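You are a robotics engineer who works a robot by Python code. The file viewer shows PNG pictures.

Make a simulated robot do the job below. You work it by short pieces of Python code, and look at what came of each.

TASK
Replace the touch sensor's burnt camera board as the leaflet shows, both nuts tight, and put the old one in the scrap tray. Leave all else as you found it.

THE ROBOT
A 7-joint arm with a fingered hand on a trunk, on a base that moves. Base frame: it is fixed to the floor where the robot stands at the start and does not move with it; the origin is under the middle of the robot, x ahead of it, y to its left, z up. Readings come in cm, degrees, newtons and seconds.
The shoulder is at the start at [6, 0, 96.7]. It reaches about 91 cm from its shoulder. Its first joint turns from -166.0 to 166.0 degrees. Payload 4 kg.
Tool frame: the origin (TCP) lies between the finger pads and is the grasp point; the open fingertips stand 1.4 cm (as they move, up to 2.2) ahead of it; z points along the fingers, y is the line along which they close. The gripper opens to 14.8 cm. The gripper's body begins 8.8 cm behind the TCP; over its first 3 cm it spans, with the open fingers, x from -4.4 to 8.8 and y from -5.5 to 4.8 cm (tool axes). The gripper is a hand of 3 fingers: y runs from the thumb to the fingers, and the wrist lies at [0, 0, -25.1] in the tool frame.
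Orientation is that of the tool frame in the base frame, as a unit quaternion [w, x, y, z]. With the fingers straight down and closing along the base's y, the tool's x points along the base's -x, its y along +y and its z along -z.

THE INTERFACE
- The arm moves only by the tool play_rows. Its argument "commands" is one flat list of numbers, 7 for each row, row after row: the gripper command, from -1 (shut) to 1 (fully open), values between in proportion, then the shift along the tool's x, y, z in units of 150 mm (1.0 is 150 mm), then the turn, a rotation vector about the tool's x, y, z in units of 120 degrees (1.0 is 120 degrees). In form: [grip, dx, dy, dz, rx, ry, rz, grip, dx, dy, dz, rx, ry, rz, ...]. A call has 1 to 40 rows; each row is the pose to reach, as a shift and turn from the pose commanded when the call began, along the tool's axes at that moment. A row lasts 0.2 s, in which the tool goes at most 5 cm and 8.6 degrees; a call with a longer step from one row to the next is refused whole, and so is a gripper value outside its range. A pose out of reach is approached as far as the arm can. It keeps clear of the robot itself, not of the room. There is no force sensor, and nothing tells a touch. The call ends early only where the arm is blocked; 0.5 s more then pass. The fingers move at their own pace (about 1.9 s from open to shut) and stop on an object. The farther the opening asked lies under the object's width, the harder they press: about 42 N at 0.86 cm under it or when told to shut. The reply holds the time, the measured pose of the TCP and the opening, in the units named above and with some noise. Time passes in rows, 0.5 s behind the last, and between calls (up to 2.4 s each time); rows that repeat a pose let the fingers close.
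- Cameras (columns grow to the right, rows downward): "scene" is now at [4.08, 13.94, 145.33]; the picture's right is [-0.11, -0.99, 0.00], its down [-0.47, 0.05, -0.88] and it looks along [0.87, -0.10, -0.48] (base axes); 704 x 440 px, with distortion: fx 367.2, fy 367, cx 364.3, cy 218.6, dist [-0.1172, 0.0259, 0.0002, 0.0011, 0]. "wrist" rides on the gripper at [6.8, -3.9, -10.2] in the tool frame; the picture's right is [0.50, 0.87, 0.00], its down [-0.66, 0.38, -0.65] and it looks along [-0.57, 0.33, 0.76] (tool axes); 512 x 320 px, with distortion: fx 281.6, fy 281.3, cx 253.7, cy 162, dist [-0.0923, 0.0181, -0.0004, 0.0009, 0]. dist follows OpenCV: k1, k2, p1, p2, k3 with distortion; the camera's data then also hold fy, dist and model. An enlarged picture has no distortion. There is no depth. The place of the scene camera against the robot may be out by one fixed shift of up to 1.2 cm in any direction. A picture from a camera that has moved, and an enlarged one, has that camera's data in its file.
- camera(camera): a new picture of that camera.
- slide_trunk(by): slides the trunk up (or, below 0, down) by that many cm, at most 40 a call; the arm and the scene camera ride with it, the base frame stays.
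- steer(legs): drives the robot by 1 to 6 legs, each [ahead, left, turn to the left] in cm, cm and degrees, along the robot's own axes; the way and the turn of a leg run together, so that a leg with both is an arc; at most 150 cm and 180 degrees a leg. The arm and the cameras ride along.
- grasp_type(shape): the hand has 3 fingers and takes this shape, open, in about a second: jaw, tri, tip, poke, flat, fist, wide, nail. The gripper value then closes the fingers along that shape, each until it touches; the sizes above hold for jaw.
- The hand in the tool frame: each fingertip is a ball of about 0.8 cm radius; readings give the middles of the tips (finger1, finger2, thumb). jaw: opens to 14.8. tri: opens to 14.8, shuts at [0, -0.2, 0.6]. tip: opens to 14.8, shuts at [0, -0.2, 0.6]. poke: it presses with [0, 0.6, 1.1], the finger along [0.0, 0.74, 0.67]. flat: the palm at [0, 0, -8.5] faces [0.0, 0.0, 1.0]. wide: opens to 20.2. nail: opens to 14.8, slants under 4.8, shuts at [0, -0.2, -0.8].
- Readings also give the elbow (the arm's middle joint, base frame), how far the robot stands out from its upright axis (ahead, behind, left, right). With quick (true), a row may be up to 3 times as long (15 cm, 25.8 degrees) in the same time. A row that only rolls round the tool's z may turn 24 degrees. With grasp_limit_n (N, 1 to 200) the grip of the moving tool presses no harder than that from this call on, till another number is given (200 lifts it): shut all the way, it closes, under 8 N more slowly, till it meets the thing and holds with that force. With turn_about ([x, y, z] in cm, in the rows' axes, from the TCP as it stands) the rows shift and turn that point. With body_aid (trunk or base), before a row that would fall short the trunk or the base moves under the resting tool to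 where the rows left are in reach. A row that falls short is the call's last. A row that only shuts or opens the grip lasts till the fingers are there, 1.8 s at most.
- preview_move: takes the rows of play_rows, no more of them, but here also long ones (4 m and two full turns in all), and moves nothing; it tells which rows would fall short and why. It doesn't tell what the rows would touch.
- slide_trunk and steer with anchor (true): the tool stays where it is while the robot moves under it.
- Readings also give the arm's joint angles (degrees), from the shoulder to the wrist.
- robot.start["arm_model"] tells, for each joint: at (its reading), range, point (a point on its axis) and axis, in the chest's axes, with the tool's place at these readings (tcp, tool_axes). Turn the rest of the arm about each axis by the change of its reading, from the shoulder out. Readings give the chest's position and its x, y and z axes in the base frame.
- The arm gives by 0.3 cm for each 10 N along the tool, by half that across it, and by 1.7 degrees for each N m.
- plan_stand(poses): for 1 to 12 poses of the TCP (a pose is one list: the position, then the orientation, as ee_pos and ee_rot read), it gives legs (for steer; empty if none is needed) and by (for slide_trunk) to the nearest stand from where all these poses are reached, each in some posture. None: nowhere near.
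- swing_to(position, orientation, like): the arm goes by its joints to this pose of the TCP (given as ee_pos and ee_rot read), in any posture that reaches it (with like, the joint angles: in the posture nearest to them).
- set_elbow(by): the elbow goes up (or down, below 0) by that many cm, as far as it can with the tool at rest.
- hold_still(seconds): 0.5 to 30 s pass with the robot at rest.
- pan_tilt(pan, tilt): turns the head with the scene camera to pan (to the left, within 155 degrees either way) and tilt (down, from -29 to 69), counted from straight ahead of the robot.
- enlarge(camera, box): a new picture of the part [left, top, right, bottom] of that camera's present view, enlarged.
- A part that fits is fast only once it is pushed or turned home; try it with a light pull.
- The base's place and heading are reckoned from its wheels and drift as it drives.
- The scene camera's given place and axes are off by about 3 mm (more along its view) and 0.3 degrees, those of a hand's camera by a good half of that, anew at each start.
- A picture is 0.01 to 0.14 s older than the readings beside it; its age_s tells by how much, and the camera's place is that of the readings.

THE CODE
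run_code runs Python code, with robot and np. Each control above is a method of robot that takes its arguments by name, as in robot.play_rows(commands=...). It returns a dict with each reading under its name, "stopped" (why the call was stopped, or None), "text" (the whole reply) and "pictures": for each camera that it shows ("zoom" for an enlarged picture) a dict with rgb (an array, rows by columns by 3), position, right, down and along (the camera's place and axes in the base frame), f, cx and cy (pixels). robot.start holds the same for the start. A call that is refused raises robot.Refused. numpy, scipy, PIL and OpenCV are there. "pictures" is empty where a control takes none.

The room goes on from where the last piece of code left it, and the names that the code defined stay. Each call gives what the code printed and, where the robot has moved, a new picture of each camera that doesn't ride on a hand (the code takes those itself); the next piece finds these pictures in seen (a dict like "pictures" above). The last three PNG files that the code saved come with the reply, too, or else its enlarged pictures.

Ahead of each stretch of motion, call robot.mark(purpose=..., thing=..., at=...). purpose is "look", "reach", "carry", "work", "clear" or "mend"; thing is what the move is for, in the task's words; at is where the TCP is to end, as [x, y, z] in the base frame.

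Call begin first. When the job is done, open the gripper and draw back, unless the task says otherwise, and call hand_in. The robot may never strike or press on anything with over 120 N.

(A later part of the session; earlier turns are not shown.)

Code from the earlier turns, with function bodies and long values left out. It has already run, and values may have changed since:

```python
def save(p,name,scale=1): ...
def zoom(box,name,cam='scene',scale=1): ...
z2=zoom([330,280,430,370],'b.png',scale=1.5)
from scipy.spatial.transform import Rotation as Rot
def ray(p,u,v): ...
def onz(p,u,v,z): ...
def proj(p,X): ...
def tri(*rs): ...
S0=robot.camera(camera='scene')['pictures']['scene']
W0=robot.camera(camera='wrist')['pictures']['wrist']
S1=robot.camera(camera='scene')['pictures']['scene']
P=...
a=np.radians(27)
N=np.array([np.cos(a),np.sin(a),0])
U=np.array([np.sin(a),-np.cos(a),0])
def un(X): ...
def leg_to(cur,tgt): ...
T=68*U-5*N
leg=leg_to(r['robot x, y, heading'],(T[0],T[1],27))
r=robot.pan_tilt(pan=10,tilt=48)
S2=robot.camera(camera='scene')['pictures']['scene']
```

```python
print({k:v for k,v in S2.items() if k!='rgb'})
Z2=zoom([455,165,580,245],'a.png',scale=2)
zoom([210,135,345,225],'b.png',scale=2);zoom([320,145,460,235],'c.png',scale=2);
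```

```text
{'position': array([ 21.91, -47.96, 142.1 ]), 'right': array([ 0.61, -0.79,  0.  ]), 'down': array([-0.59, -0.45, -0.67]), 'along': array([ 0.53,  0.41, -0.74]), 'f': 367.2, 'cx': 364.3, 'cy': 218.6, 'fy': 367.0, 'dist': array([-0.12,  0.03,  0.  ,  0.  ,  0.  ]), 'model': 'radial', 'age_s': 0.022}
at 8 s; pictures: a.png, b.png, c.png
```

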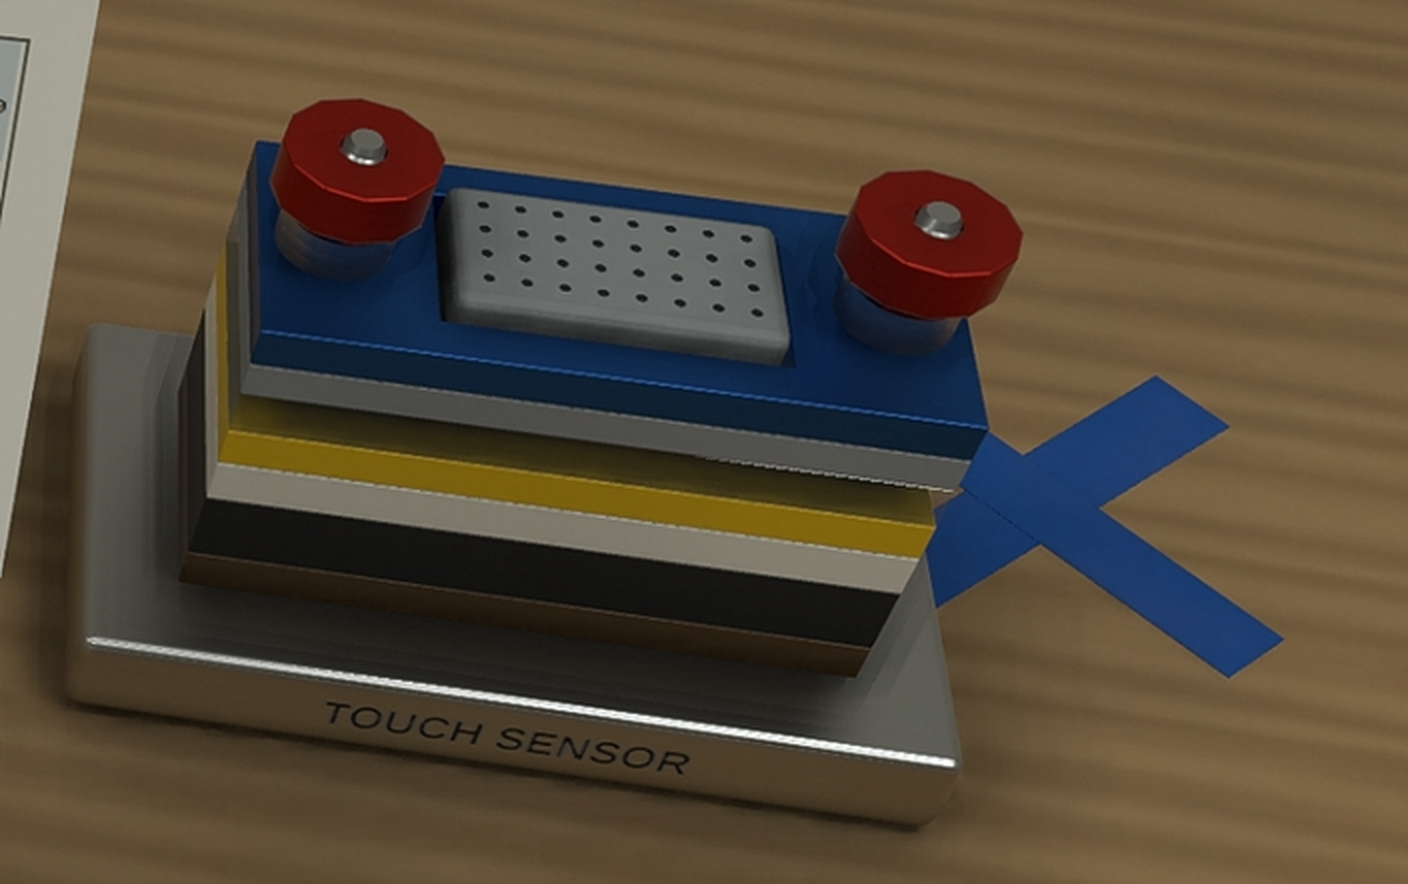

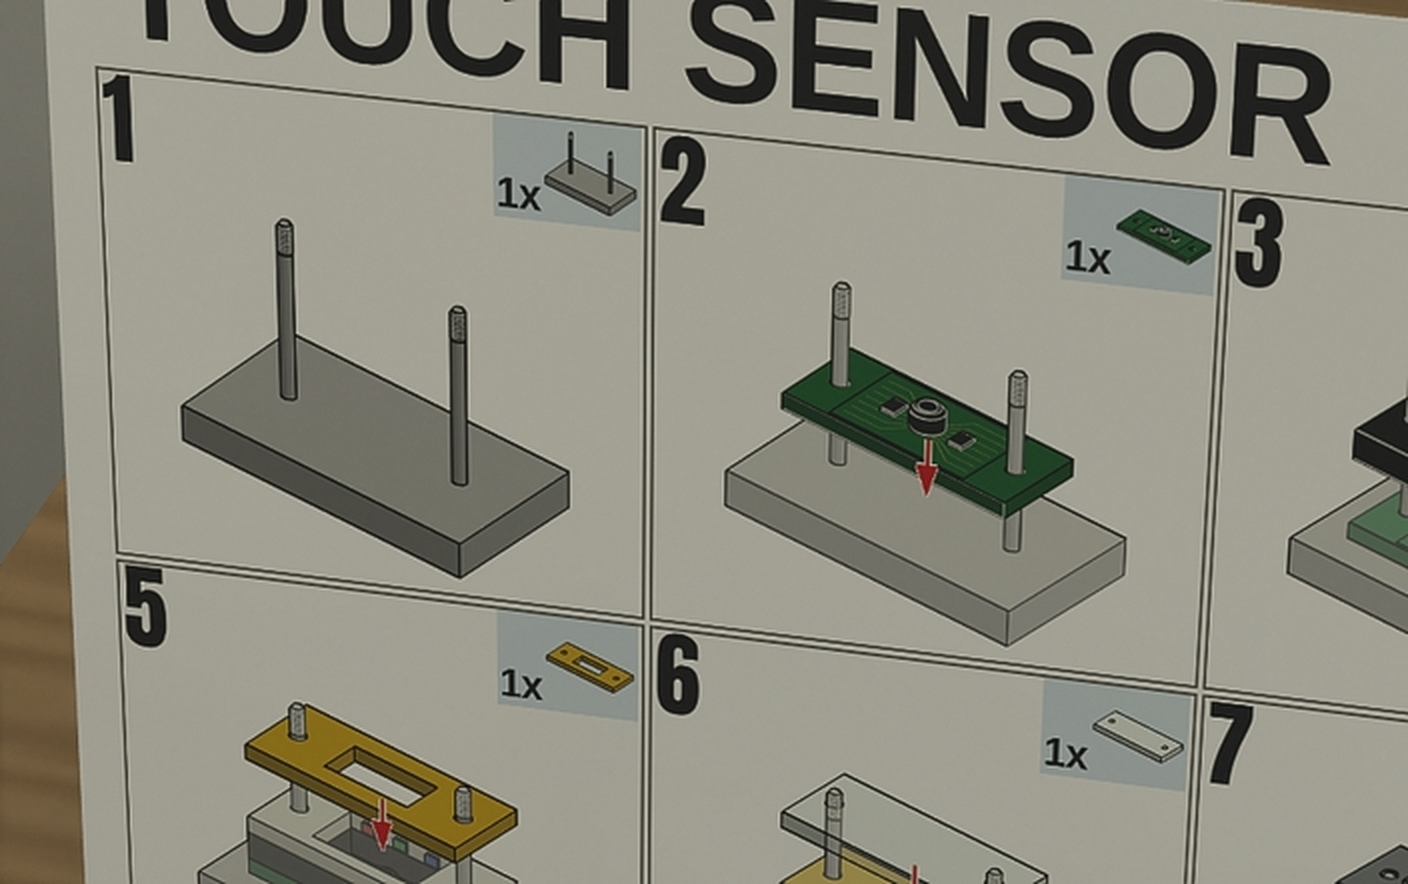

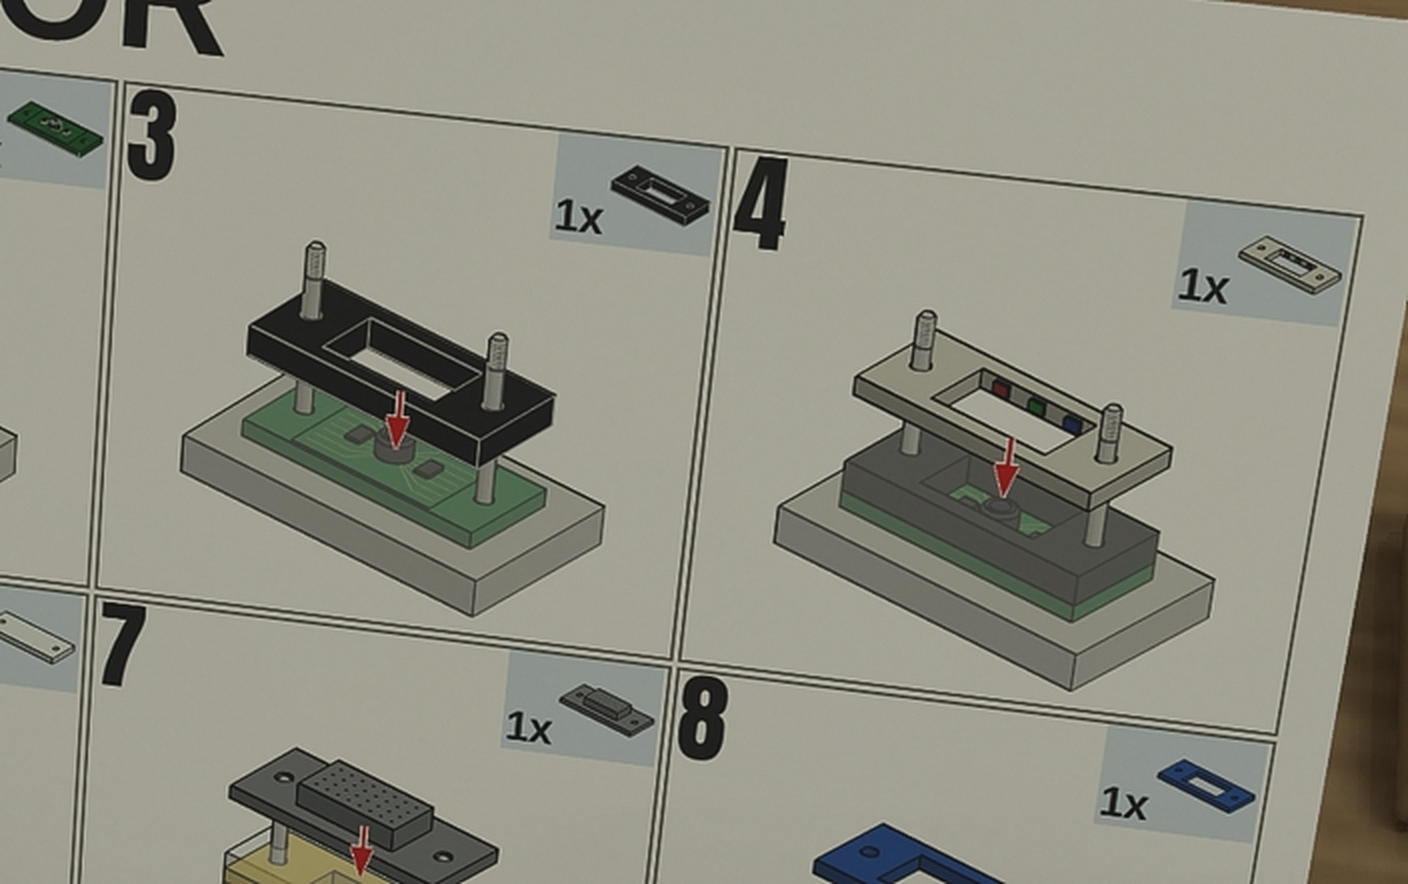

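```python
zoom([210,220,345,305],'a.png',scale=2);zoom([318,235,445,320],'b.png',scale=2); Z2b=zoom([460,168,555,240],'c.png',scale=2)
```

```text
at 8 s; pictures: a.png, b.png, c.png
```

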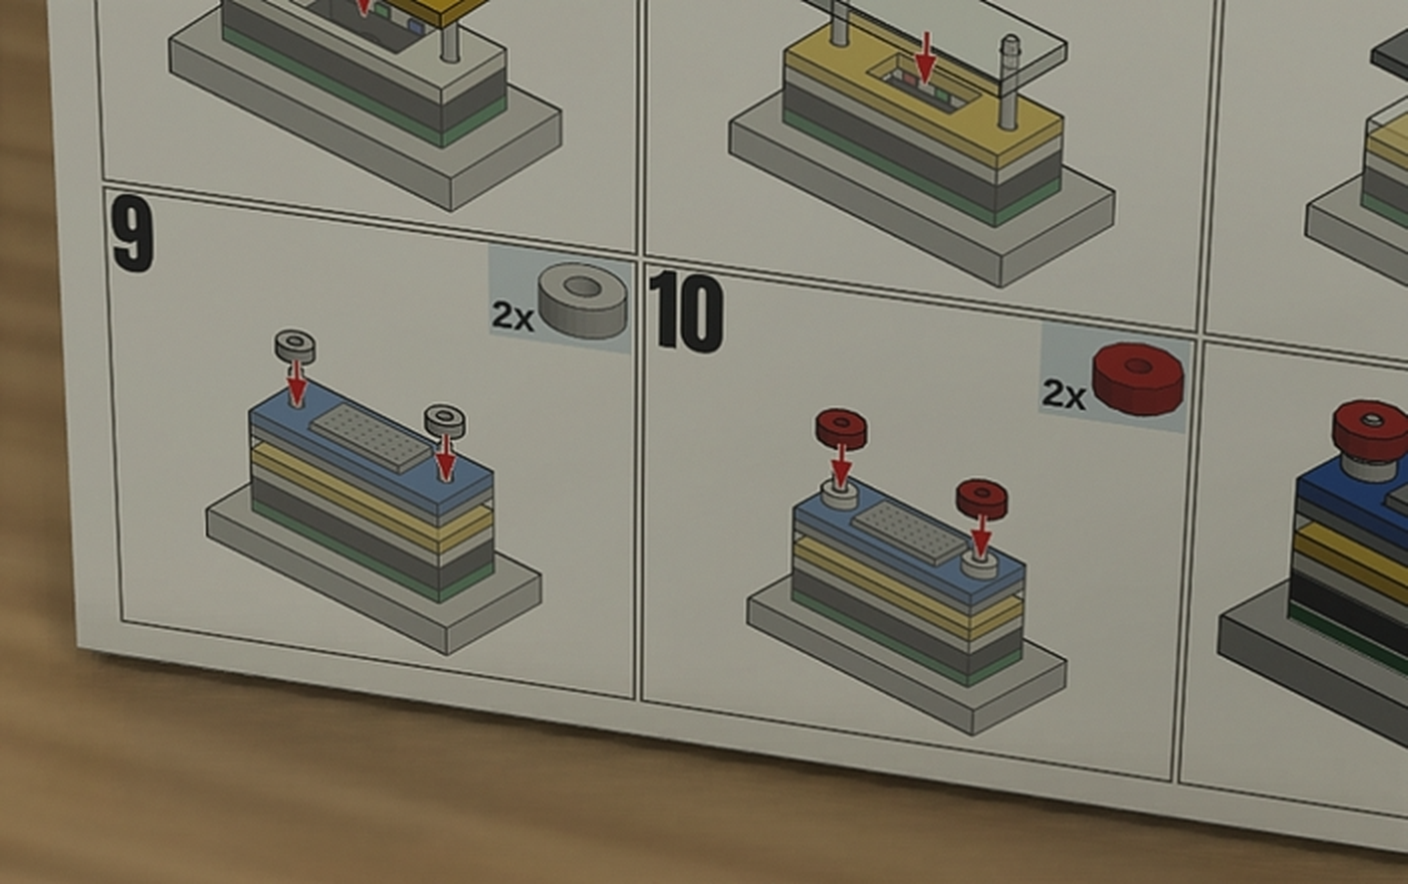

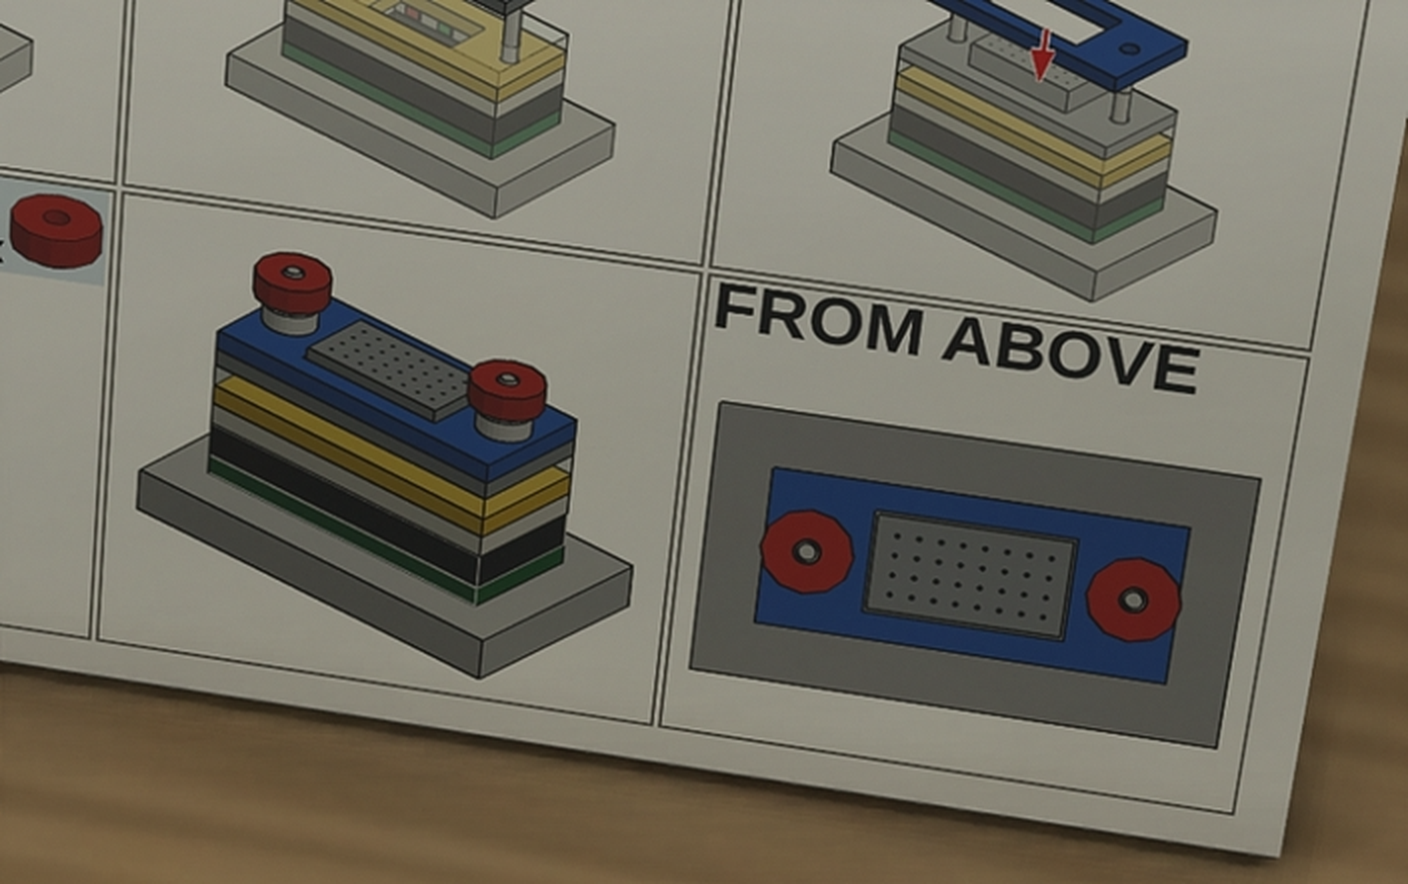

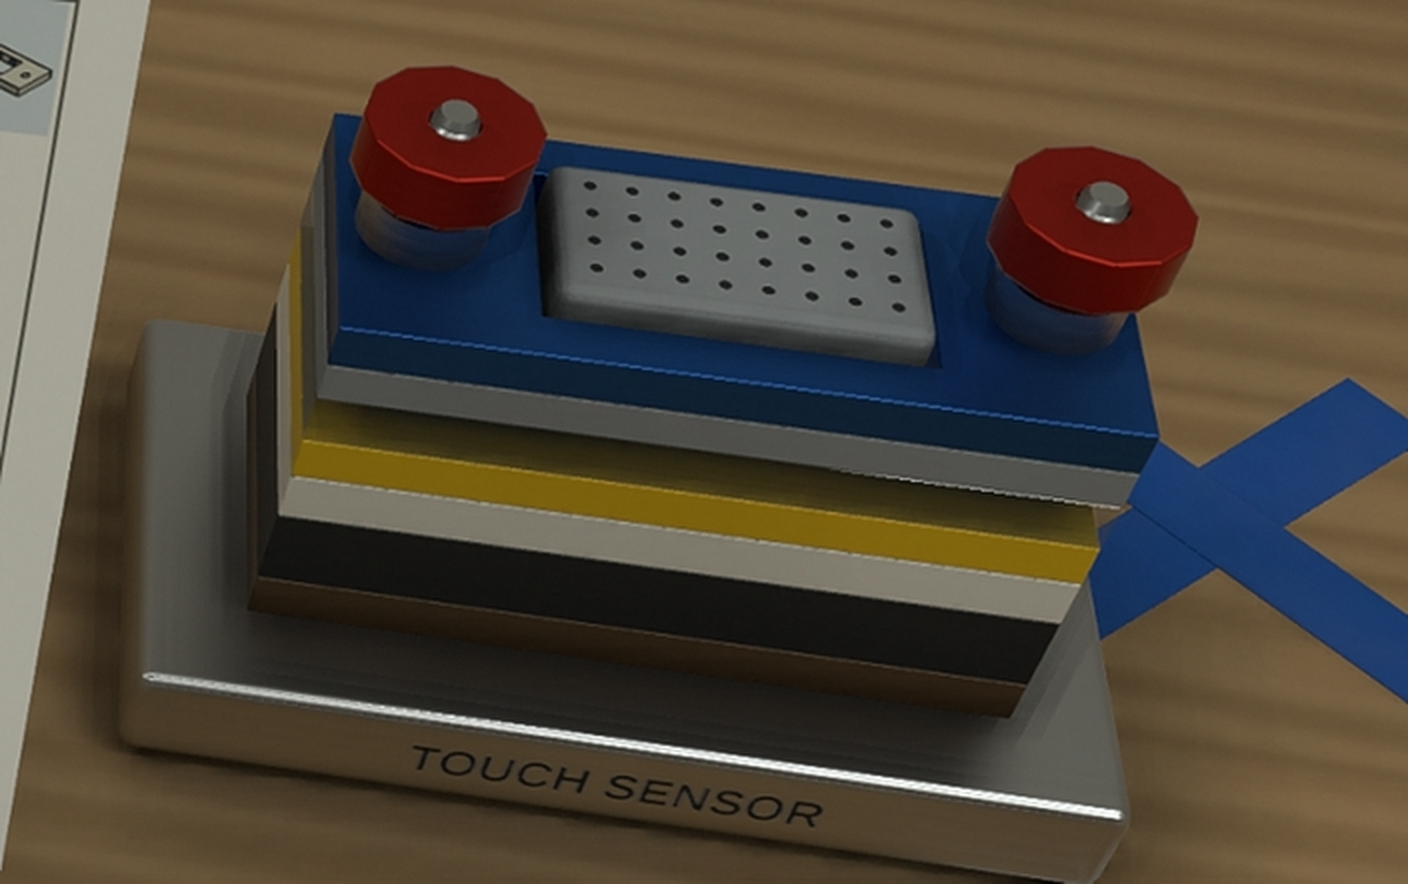

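```python
def zp(p,u,v,s=2): return ray(p,u/s,v/s)
def atz(r_,z): o,d=r_; return o+d*(z-o[2])/d[2]
def atn(r_,n,Nn=None):
    Nn=N if Nn is None else Nn
    o,d=r_; return o+d*(n-o@Nn)/(d@Nn)
zd=82
for k,(u,v) in dict(bFL=(68,703),bFR=(925,828),cross=(1062,497)).items(): print(k,un(atz(zp(Z2,u,v),zd)))
for k,(u,v) in dict(tFL=(85,640),tFR=(958,766),tBL=(90,323)).items(): print(k,un(atz(zp(Z2,u,v),zd+2)))
for k,(u,v) in dict(FL=(181,581),FR=(857,677)).items(): print(k,un(atz(zp(Z2,u,v),zd+2)))
n0=un(atz(zp(Z2,181,581),zd+2))[1]; n1=un(atz(zp(Z2,857,677),zd+2))[1]
for u,v in [(181,581),(189,553),(208,497),(217,463),(226,429),(241,395),(251,364),(261,331)]: print(un(atn(zp(Z2,u,v),n0)))
for u,v in [(857,677),(871,647),(900,594),(917,559),(935,526),(955,492),(970,461),(988,429)]: print(un(atn(zp(Z2,u,v),n1)))
for k,(u,v) in dict(deskFL=(282,583),deskFR=(1400,775),deskBL=(510,243),deskBR=(1283,340),leafBL=(433,566),leafBR=(874,634),scrFL=(1195,683),scrBL=(1170,570)).items(): print(k,un(onz(S2,u/2,v/2,82)))
print(un(atn(ray(S2,933/2,295/2),43)),un(atn(ray(S2,421/2,246/2),43)))
print(un(np.array([27.3,-63.98,0])))
```

```text
bFL [63.81 51.79 82.  ]
bFR [80.53 51.64 82.  ]
cross [84.62 61.6  82.  ]
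tFL [63.76 51.73 84.  ]
tFR [80.44 51.57 84.  ]
tBL [63.79 60.98 84.  ]
FL [65.66 53.71 84.  ]
FR [78.79 53.58 84.  ]
[65.66 53.71 84.  ]
[65.64 53.71 84.83]
[65.65 53.71 86.47]
[65.61 53.71 87.44]
[65.57 53.71 88.38]
[65.64 53.71 89.33]
[65.64 53.71 90.16]
[65.63 53.71 91.04]
[78.79 53.58 84.  ]
[78.76 53.58 84.89]
[78.77 53.58 86.45]
[78.74 53.58 87.45]
[78.74 53.58 88.38]
[78.77 53.58 89.32]
[78.75 53.58 90.16]
[78.76 53.58 91.01]
deskFL [ 3.38 24.02 82.  ]
deskFR [105.21  23.78  82.  ]
deskBL [ 3.56 82.97 82.  ]
deskBR [112.83  82.16  82.  ]
leafBL [17.55 29.04 82.  ]
leafBR [59.84 30.   82.  ]
scrFL [88.6  29.79 82.  ]
scrBL [88.56 41.68 82.  ]
[ 59.34  43.   109.64] [ 18.4   43.   109.11]
[69.4  -4.72  0.  ]
at 8 s; pictures: none, as the robot has not moved
```

```python
for z in (83,84,85):
    A,B,Hh=[un(atz(zp(z2,u,v,1.5),z)) for u,v in [(403,259),(497,363),(485,292)]]
    print(z,A,B,Hh,np.linalg.norm(A-B), un(atz(zp(z2,620,205,1.5),z+.9)))
for k,(u,v) in dict(p1=(278,270),p2=(470,495),p3=(580,128),p4=(660,402)).items(): print(k,un(atz(zp(z2,u,v,1.5),82.8)))
print('leg',un(onz(S2,517/2,779/2,0)), 'shelf',[un(onz(S2,u/2,v/2,z)) for u,v,z in[(520,755,10),(790,812,10),(520,755,15)]])
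am=robot.start['arm_model']
q0=np.array(am['at']); PT=np.array(am['point']); AX=np.array(am['axis']); RG=np.array(am['range'])
def fk(q,chest=None):
    R=np.eye(3); t=np.zeros(3); pts=[]
    for i in range(7):
        pts.append(R@PT[i]+t)
        Ri=Rot.from_rotvec(AX[i]/np.linalg.norm(AX[i])*np.radians(q[i]-q0[i])).as_matrix()
        t=t+R@(PT[i]-Ri@PT[i]); R=R@Ri
    p=R@np.array(am['tcp'])+t; Rt=R@np.array(am['tool_axes']).T
    pts=np.array(pts)
    if chest is not None:
        c,C=chest; p=C@p+c; Rt=C@Rt; pts=pts@C.T+c
    return p,Rt,pts
def chest_of(r): return np.array(r['chest position']),np.array(r['chest axes']).T
print(fk(r['joint angles'],chest_of(r)),r['ee_pos'])
print(fk([0,0,0,0,0,0,0]))
import inspect
print([m for m in dir(robot) if not m.startswith('_')])
```

```text
83 [25.35 64.87 83.  ] [25.29 59.3  83.  ] [26.77 62.09 83.  ] 5.565036158419577 [32.39 62.15 83.9 ]
84 [24.77 63.99 84.  ] [24.72 58.51 84.  ] [26.17 61.25 84.  ] 5.475752728956738 [31.69 61.3  84.9 ]
85 [24.2  63.11 85.  ] [24.14 57.72 85.  ] [25.57 60.42 85.  ] 5.386469299493875 [30.99 60.45 85.9 ]
p1 [21.69 66.92 82.8 ]
p2 [21.65 55.54 82.8 ]
p3 [34.39 67.05 82.8 ]
p4 [28.75 55.27 82.8 ]
leg [ 5.84 30.95  0.  ] shelf [array([ 8.19, 32.74, 10.  ]), array([56.66, 32.53, 10.  ]), array([ 9.87, 31.42, 15.  ])]
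(array([ 58.1 , -76.62,  97.35]), array([[-0.88, -0.47, -0.  ],
       [-0.47,  0.88,  0.  ],
       [ 0.  ,  0.  , -1.  ]]), array([[ 32.87, -61.  ,  80.51],
       [ 32.87, -61.  ,  96.7 ],
       [ 30.87, -61.26, 106.59],
       [ 29.41, -63.49, 130.29],
       [ 39.27, -68.32, 130.08],
       [ 58.13, -76.63, 122.42],
       [ 58.12, -76.64, 115.42]])) [57.89, -76.77, 97.33]
(array([ 5.99, -0.  , 91.1 ]), array([[ 0., -1., -0.],
       [ 1.,  0.,  0.],
       [-0., -0.,  1.]]), array([[  6.  ,   0.  , -16.17],
       [  6.  ,   0.  ,   0.02],
       [  6.  ,  -0.  ,  10.11],
       [  9.65,   0.  ,  33.68],
       [  6.01,  -0.  ,  44.04],
       [  6.  ,   0.  ,  66.03],
       [  6.  ,  -0.  ,  73.03]]))
['Refused', 'start']
at 8 s; pictures: none, as the robot has not moved
```

```python
from scipy.optimize import least_squares
Zv=np.array([0,0,1.]); WB=np.stack([U,N,Zv],1)   # work -> base
def B(p): return WB@np.array(p,float)
def Rpsi(psi):
    x=np.cos(np.radians(psi))*U+np.sin(np.radians(psi))*N; z=-Zv
    return np.stack([x,np.cross(z,x),z],1)
def ik(p,R,chest,qi,q3=None):
    def f(q):
        pp,RR,_=fk(q,chest)
        e=[*(pp-p),*(30*Rot.from_matrix(RR@R.T).as_rotvec())]
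        e.append(0.2*(q[2]-(qi[2] if q3 is None else q3)))
        return e
    s=least_squares(f,np.clip(qi,RG[:,0]+.1,RG[:,1]-.1),bounds=(RG[:,0],RG[:,1])); return s.x,np.linalg.norm(s.fun[:6])
ch=(B([57,-0.5,114.7]),Rot.from_euler('z',27,degrees=True).as_matrix())
def segd(a,b,c,d):
    s=np.linspace(0,1,40)[:,None]; P1=a+(b-a)*s; P2=c+(d-c)*s
    return np.linalg.norm(P1[:,None]-P2[None],axis=2).min()
L0,L1=B([18,43,109.6]),B([59.5,43,109.6]); cam=B([43.5,-3,160])
for q3 in (0,-34):
 for k,p in dict(board=(32.5,61.3,84),nutL=(67.1,56.3,93),stack=(72.2,56.3,86),oldb=(72.2,56.3,85),park=(76,38,83),scrap=(98,37,84)).items():
    q,e=ik(B(p),Rpsi(180),ch,np.array([0,40,q3,70,0,70,0.]))
    _,_,pts=fk(q,ch)
    print(q3,k,q.round(0),round(e,2),'elbow',un(pts[3]).round(0),'leaf',round(segd(pts[4],pts[5],L0,L1),1),'sight',round(min(segd(pts[i],pts[j],cam,B(p)) for i,j in[(1,3),(3,4),(4,5)]),1))
```

```text
0 board [-24.  67.  -0.  58.   0.  55.  24.] 0.0 elbow [ 44.  35. 125.] leaf 10.7 sight 8.1
0 nutL [ 11.  42.  -0.  90.   0.  48. -11.] 0.0 elbow [ 62.  30. 137.] leaf 16.8 sight 6.4
0 stack [ 17.  52.  -0.  86.   0.  42. -17.] 0.0 elbow [ 65.  33. 133.] leaf 15.6 sight 5.7
0 oldb [ 17.  53.  -0.  86.   0.  41. -17.] 0.0 elbow [ 65.  33. 132.] leaf 15.2 sight 5.7
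0 park [ 30.  41.  -0. 122.  -0.  17. -30.] 0.0 elbow [ 69.  27. 138.] leaf 17.1 sight 4.0
0 scrap [ 52.  52.  -0.  90.   0.  38. -52.] 0.0 elbow [ 80.  23. 132.] leaf 35.1 sight 1.1
-34 board [-39.  71. -34.  58.  38.  60.   6.] 0.0 elbow [ 38.  32. 123.] leaf 8.7 sight 1.8
-34 nutL [-12.  47. -34.  90.  31.  53. -33.] 0.0 elbow [ 54.  32. 135.] leaf 16.0 sight 0.5
-34 stack [ -5.  57. -34.  86.  39.  49. -43.] 0.0 elbow [ 56.  36. 130.] leaf 13.3 sight 1.2
-34 oldb [ -5.  59. -34.  86.  40.  48. -43.] 0.0 elbow [ 56.  36. 130.] leaf 12.7 sight 1.3
-34 park [  1.  47. -34. 122.  58.  29. -81.] 0.0 elbow [ 60.  32. 136.] leaf 14.9 sight 1.4
-34 scrap [ 30.  58. -34.  90.  42.  45. -81.] 0.0 elbow [ 74.  31. 130.] leaf 28.7 sight 4.8
at 8 s; pictures: none, as the robot has not moved
```

```python
robot.mark(purpose='reach',thing='touch sensor',at=list(map(float,B([82.6,20.8,114.3]))))
r=robot.slide_trunk(by=17)
T=B([57.5,-0.8,0]); leg=leg_to(r['robot x, y, heading'],(T[0],T[1],27.3)); print(leg)
r=robot.steer(legs=[leg]); print(r['stopped'])
r=robot.pan_tilt(pan=-24,tilt=50); print(r['text']); print(un(np.array(r['chest position'])))
S3=robot.camera(camera='scene')['pictures']['scene']; save(S3,'a.png',2); print(un(S3['position']))
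```

```text
[4.023712128640637, 11.842415095142336, -0.3000000000000007]
None
time_s: 13.3
ee_pos: [55.7, -64.21, 114.31]
ee_rot: [0.0, -0.237, 0.972, 0.0]
grip_width: 14.79
shape: jaw
fingertips: [[7.19, 4.14, 0.55], [-7.07, 4.09, 0.61], [-0.05, -8.14, 0.54]]
joint angles: [21.2, -11.6, -33.3, 119.8, -6.8, 70.0, -141.7]
elbow: [26.93, -50.68, 146.99]
trunk travel left (down, up): [-57.0, 2.0]
robot x, y, heading: [25.79, -51.35, 27.6]
stands out: [29.3, 33.4, 31.9, 34.7]
chest position: [25.45, -51.21, 113.49]
chest axes: [[0.8878, 0.4603, 0.0], [-0.4603, 0.8878, 0.0], [0.0, 0.0, 1.0]]
head pan, tilt: [-23.9, 50.1]
[ 57.18  -0.57 113.49]
[ 45.48   1.05 158.58]
at 13 s; pictures: scene, a.png
```

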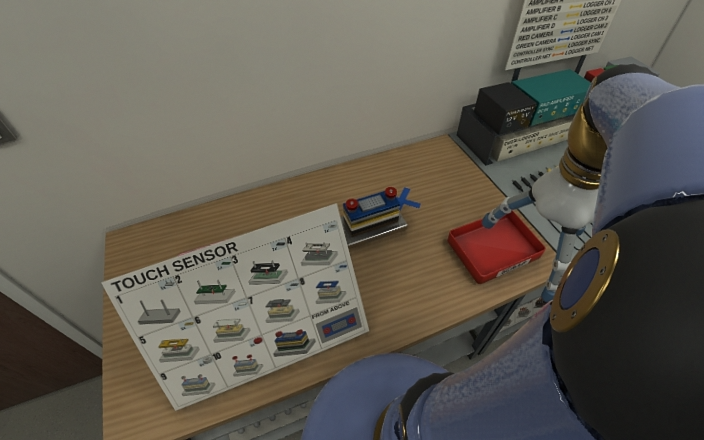

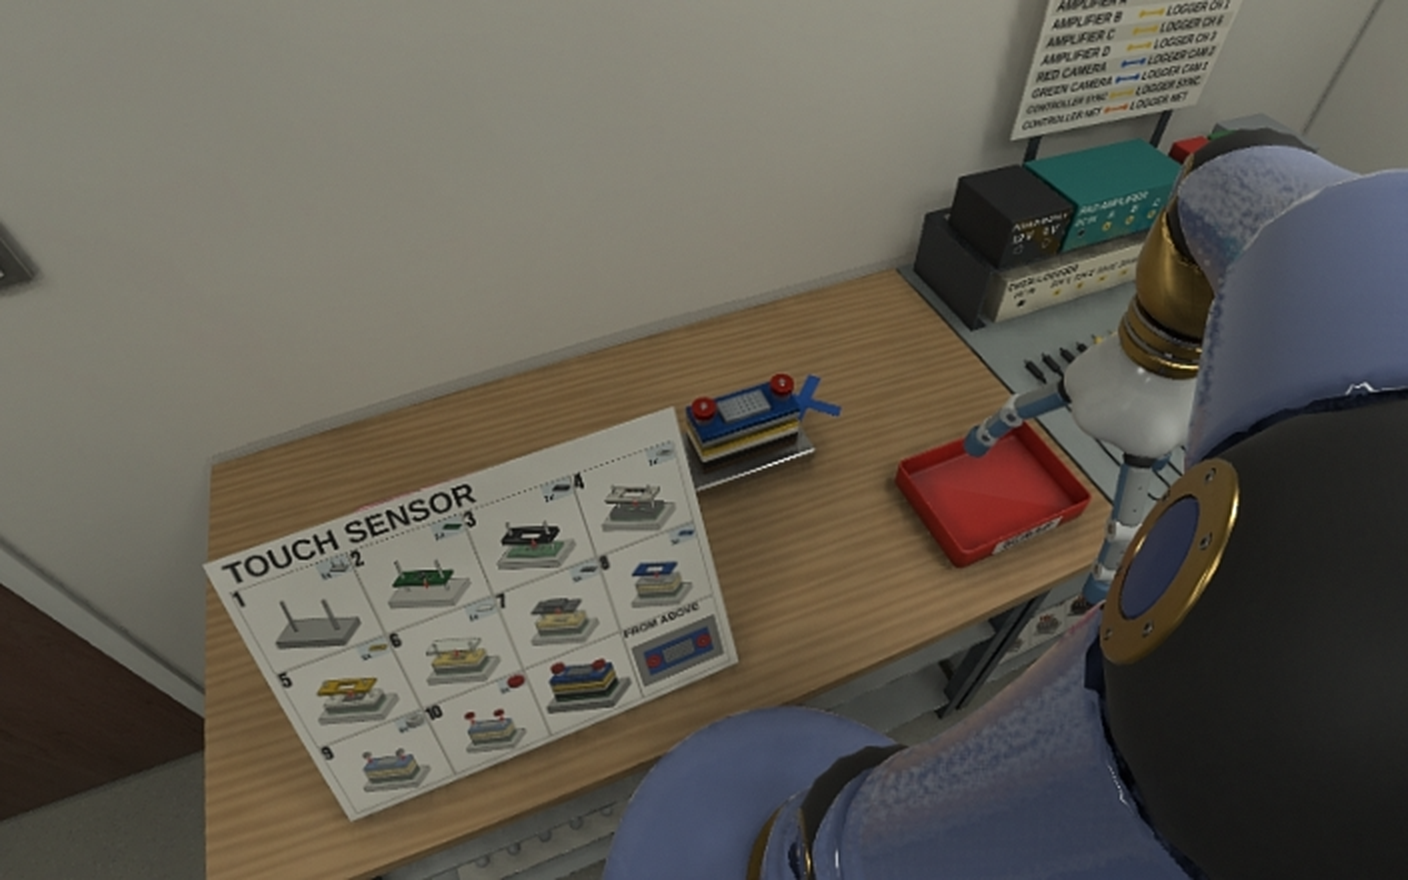

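```python
Z3=zoom([330,180,430,250],'a.png',scale=2)
for q3 in (25,35):
 for k,p in dict(board=(32.5,61.3,84),nutL=(67.1,56.3,93),above=(76,56.3,104),stack=(72.2,56.3,86),park=(76,38,83),scrap=(98,37,84)).items():
    ch=chest_of(r)
    q,e=ik(B(p),Rpsi(180),ch,np.array([0,40,q3,70,0,70,0.]))
    _,_,pts=fk(q,ch)
    print(q3,k,q.round(0),round(e,2),'elbow',un(pts[3]).round(0),'leaf',round(segd(pts[4],pts[5],L0,L1),1),'sight',round(min(segd(pts[i],pts[j],S3['position'],B(p)) for i,j in[(1,3),(3,4),(4,5)]),1))
```

```text
25 board [-12.  68.  25.  58. -27.  59.  37.] 0.0 elbow [ 49.  37. 123.] leaf 10.6 sight 11.0
25 nutL [ 29.  44.  25.  89. -22.  52.   4.] 0.0 elbow [ 68.  29. 136.] leaf 16.9 sight 10.4
25 above [ 36.  39.  25.  76. -17.  69. -10.] 0.0 elbow [ 70.  26. 138.] leaf 27.7 sight 9.2
25 stack [ 33.  53.  25.  86. -28.  47.   3.] 0.0 elbow [ 72.  31. 131.] leaf 16.5 sight 10.0
25 park [ 52.  42.  25. 123. -43.  24.   8.] 0.0 elbow [ 76.  22. 136.] leaf 17.3 sight 7.8
25 scrap [ 70.  54.  25.  90. -30.  43. -31.] 0.0 elbow [ 84.  17. 131.] leaf 37.6 sight 6.2
35 board [ -7.  70.  35.  58. -38.  61.  42.] 0.0 elbow [ 51.  38. 122.] leaf 10.3 sight 12.7
35 nutL [ 35.  46.  35.  89. -31.  54.  11.] 0.0 elbow [ 70.  28. 135.] leaf 16.9 sight 12.0
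35 above [ 42.  41.  35.  76. -24.  70.  -5.] 0.0 elbow [ 72.  25. 137.] leaf 27.9 sight 10.8
35 stack [ 40.  56.  35.  86. -39.  50.   9.] 0.0 elbow [ 74.  30. 130.] leaf 16.8 sight 11.7
35 park [ 60.  45.  35. 123. -55.  30.  18.] 0.0 elbow [ 79.  20. 135.] leaf 17.3 sight 9.3
35 scrap [ 76.  57.  35.  90. -42.  47. -24.] 0.0 elbow [ 86.  15. 129.] leaf 38.2 sight 8.0
at 13 s; pictures: a.png
```

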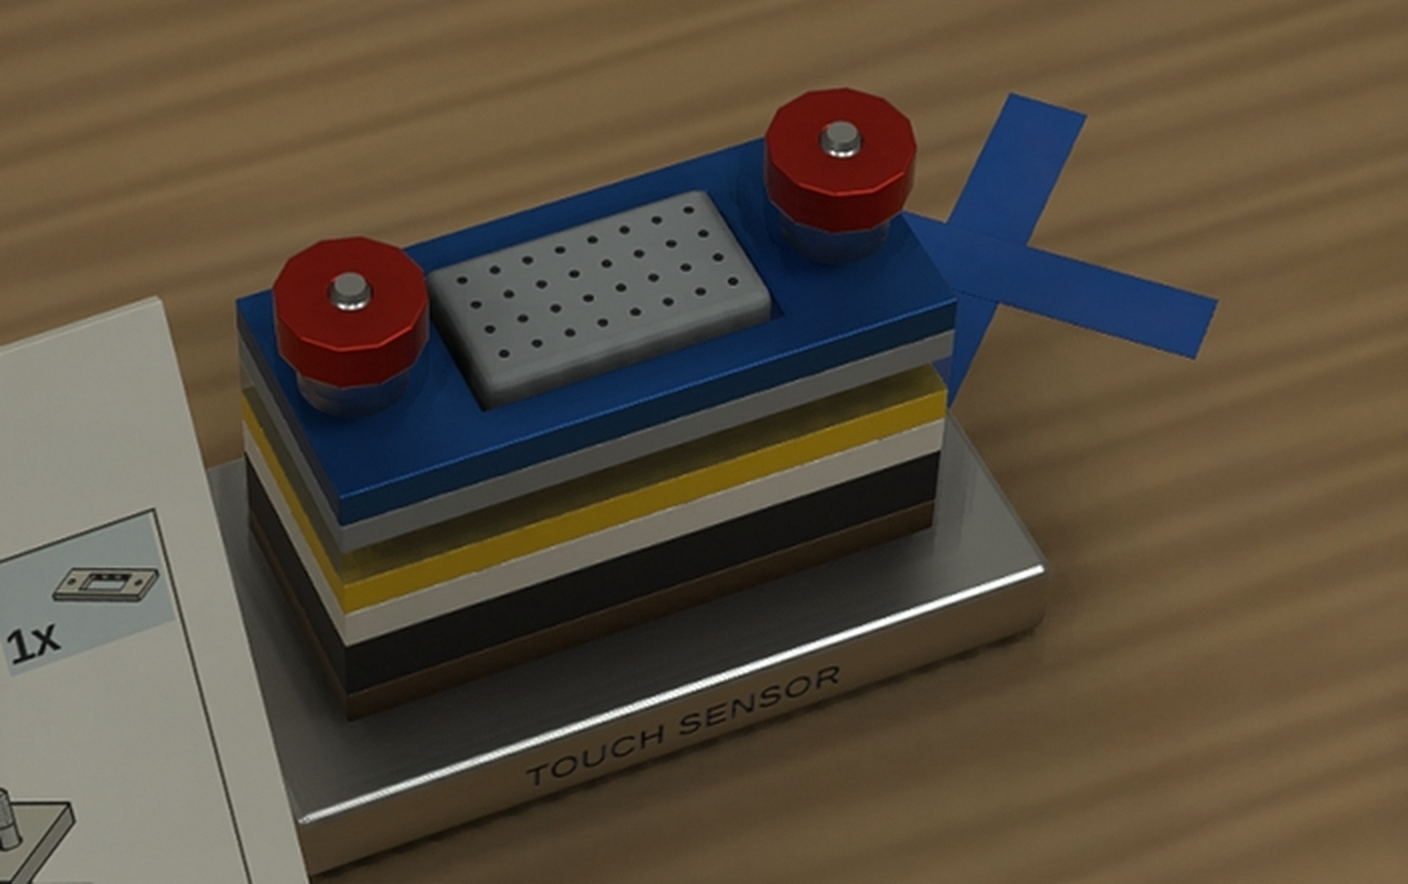

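```python
print(un(atz(zp(Z3,349,284),93.4)),un(atz(zp(Z3,841,131),93.4)))
print(un(atz(zp(Z2,364,138),93.4)),un(atz(zp(Z2,940,211),93.4)))
def quat(R): x,y,z,w=Rot.from_matrix(R).as_quat(); return [float(w),float(x),float(y),float(z)]
def Rof(r): w,x,y,z=r['ee_rot']; return Rot.from_quat([x,y,z,w]).as_matrix()
def psi_of(R): return np.degrees(np.arctan2(R[:,0]@N,R[:,0]@U))%360
def show(r):
    R=Rof(r); print('t',r['time_s'],'tcp',un(np.array(r['ee_pos'])),'psi %.2f'%psi_of(R),'tilt',np.degrees(un(R[:,2])[:2]),'w',r['grip_width'],'q',r['joint angles'],'tips',r['fingertips'],'chestz',r['chest position'][2],'STOP' if r['stopped'] else '',r['stopped'] or '')
tp=B([76,55,103]); qg,e=ik(tp,Rpsi(180),chest_of(r),np.array([40,40,30,76,-20,70,0.]))
qs=np.array(r['joint angles'])
for s in np.linspace(0,1,6): print(un(fk(qs+(qg-qs)*s,chest_of(r))[0]))
robot.mark(purpose='reach',thing='right nut',at=list(map(float,tp)))
r=robot.swing_to(position=list(map(float,tp)),orientation=quat(Rpsi(180)),like=list(map(float,qg))); show(r)
def wpic(name=None,scale=2):
    p=robot.camera(camera='wrist')['pictures']['wrist']
    if name: save(p,name,scale)
    return p
W1=wpic('a.png'); R1=r
```

```text
[66.52 56.89 93.4 ] [76.96 56.8  93.4 ]
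[67.06 56.82 93.4 ] [77.49 56.72 93.4 ]
[ 82.66  20.66 114.41]
[ 84.41  27.02 114.55]
[ 84.51  34.35 112.81]
[ 82.92  41.79 109.64]
[ 79.87  48.76 105.99]
[ 76.  55. 103.]
t 16.6 tcp [ 76.    54.98 103.12] psi 179.81 tilt [0.1  0.06] w 14.79 q [38.9, 37.7, 27.3, 80.8, -18.0, 65.7, -8.5] tips [[7.19, 4.14, 0.55], [-7.07, 4.09, 0.61], [-0.05, -8.14, 0.54]] chestz 113.49
at 17 s; pictures: scene, a.png
```

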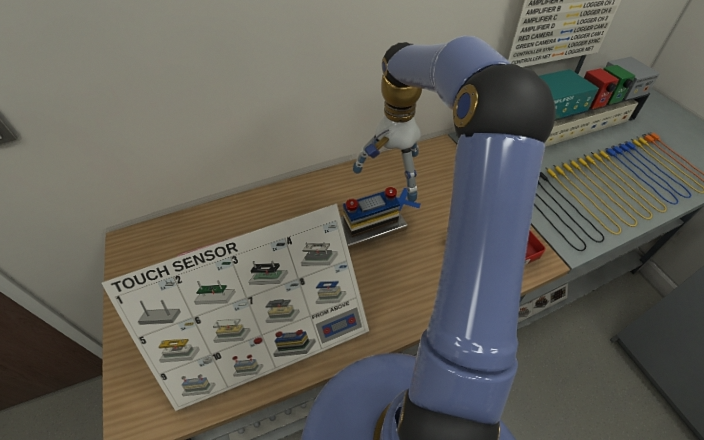

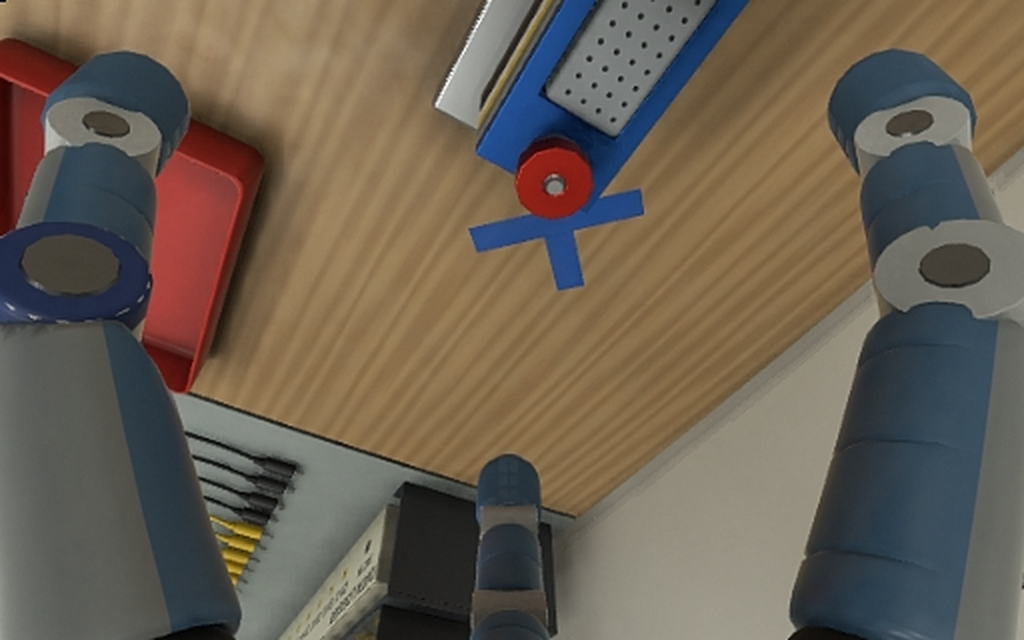

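```python
ZW1=zoom([210,0,390,115],'a.png','wrist',2)
def G(w): return float(np.clip(-1+2*w/14.8,-1,1))
ST=dict(g=1.0,r=r)
def rows_for(poses,p0,R0):
    out=[]
    for p,R,g in poses:
        d=R0.T@(p-p0)/15; rv=np.degrees(Rot.from_matrix(R0.T@R).as_rotvec())/120
        out+=[float(g),*map(float,d),*map(float,rv)]
    return out
def cur():
    r=ST['r']; return np.array(r['ee_pos'],float),Rof(r)
def path(way,start,vmax=3.5,wmax=8.0,amax=1.2):
    # way: list of (u,n,z,psi[,g]); psi unwrapped; smooth corner blending + eased ends
    K=[np.array(start,float)]
    for w in way:
        w=list(w); 
        if len(w)==4: w.append(K[-1][4])
        K.append(np.array(w,float))
    K=np.array(K); D=np.diff(K,axis=0)
    L=np.maximum(np.maximum(np.linalg.norm(D[:,:3],axis=1)/vmax,np.abs(D[:,3])/wmax),1e-3)
    s=np.r_[0,np.cumsum(L)]; tot=s[-1]
    ramp=min(max(1,int(round(vmax/amax))),3)
    n=max(1,int(np.ceil(tot))+ramp-1)
    v=np.minimum(np.minimum(np.arange(1,n+1),np.arange(n,0,-1)),ramp).astype(float)
    t=np.cumsum(v)/v.sum()*tot
    return np.stack([np.interp(t,s,K[:,j]) for j in range(5)],1)
def move(way,vmax=3.5,wmax=8.0,amax=1.2,dry=False,quiet=False,hold=0,**kw):
    p0,R0=cur(); ps=psi_of(R0); ref=ST.get('psi',ps); ps=ref+(ps-ref+180)%360-180
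    Pth=path(way,[*un(p0),ps,ST['g']],vmax,wmax,amax)
    poses=[(B(k[:3]),Rpsi(k[3]),k[4]) for k in Pth]; poses+=[poses[-1]]*hold
    rows=rows_for(poses,p0,R0)
    if dry: print(len(poses),robot.preview_move(commands=rows)['text']); return
    r=robot.play_rows(commands=rows,**kw); ST.update(r=r,g=float(Pth[-1][4]),psi=float(Pth[-1][3]))
    if not quiet: show(r)
    return r
r=move([(76.6,56.5,100,100,G(8))])
W2=wpic('b.png'); R2=r
```

```text
t 19.5 tcp [ 76.54  56.5  100.02] psi 100.34 tilt [-0.26 -0.19] w 7.19 q [27.2, 40.4, 9.3, 77.6, -6.5, 62.8, 63.0] tips [[3.77, 2.11, 0.58], [-3.74, 2.09, 0.55], [0.03, -4.47, 0.61]] chestz 113.47
at 20 s; pictures: scene, a.png, b.png
```

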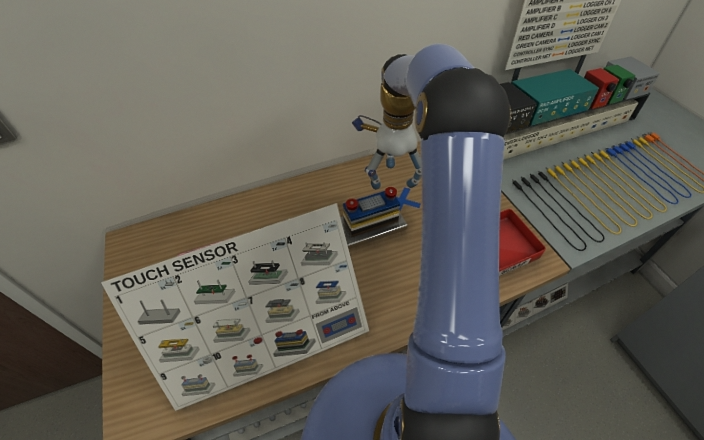

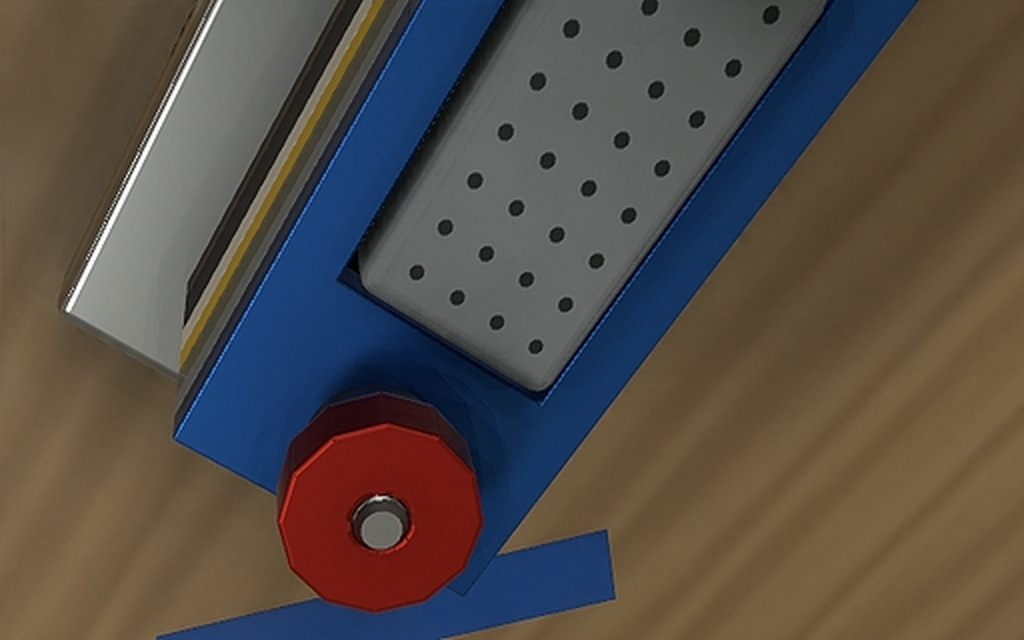

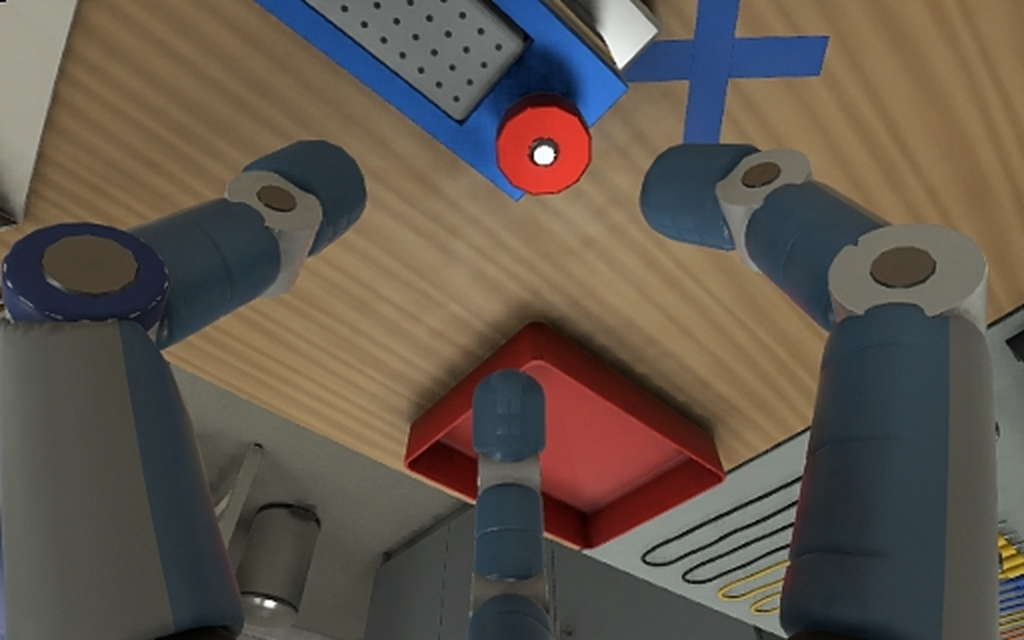

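```python
ZW2=zoom([160,0,340,112],'a.png','wrist',2)
Z4=zoom([335,105,435,245],'b.png',scale=2)
```

```text
at 20 s; pictures: a.png, b.png
```

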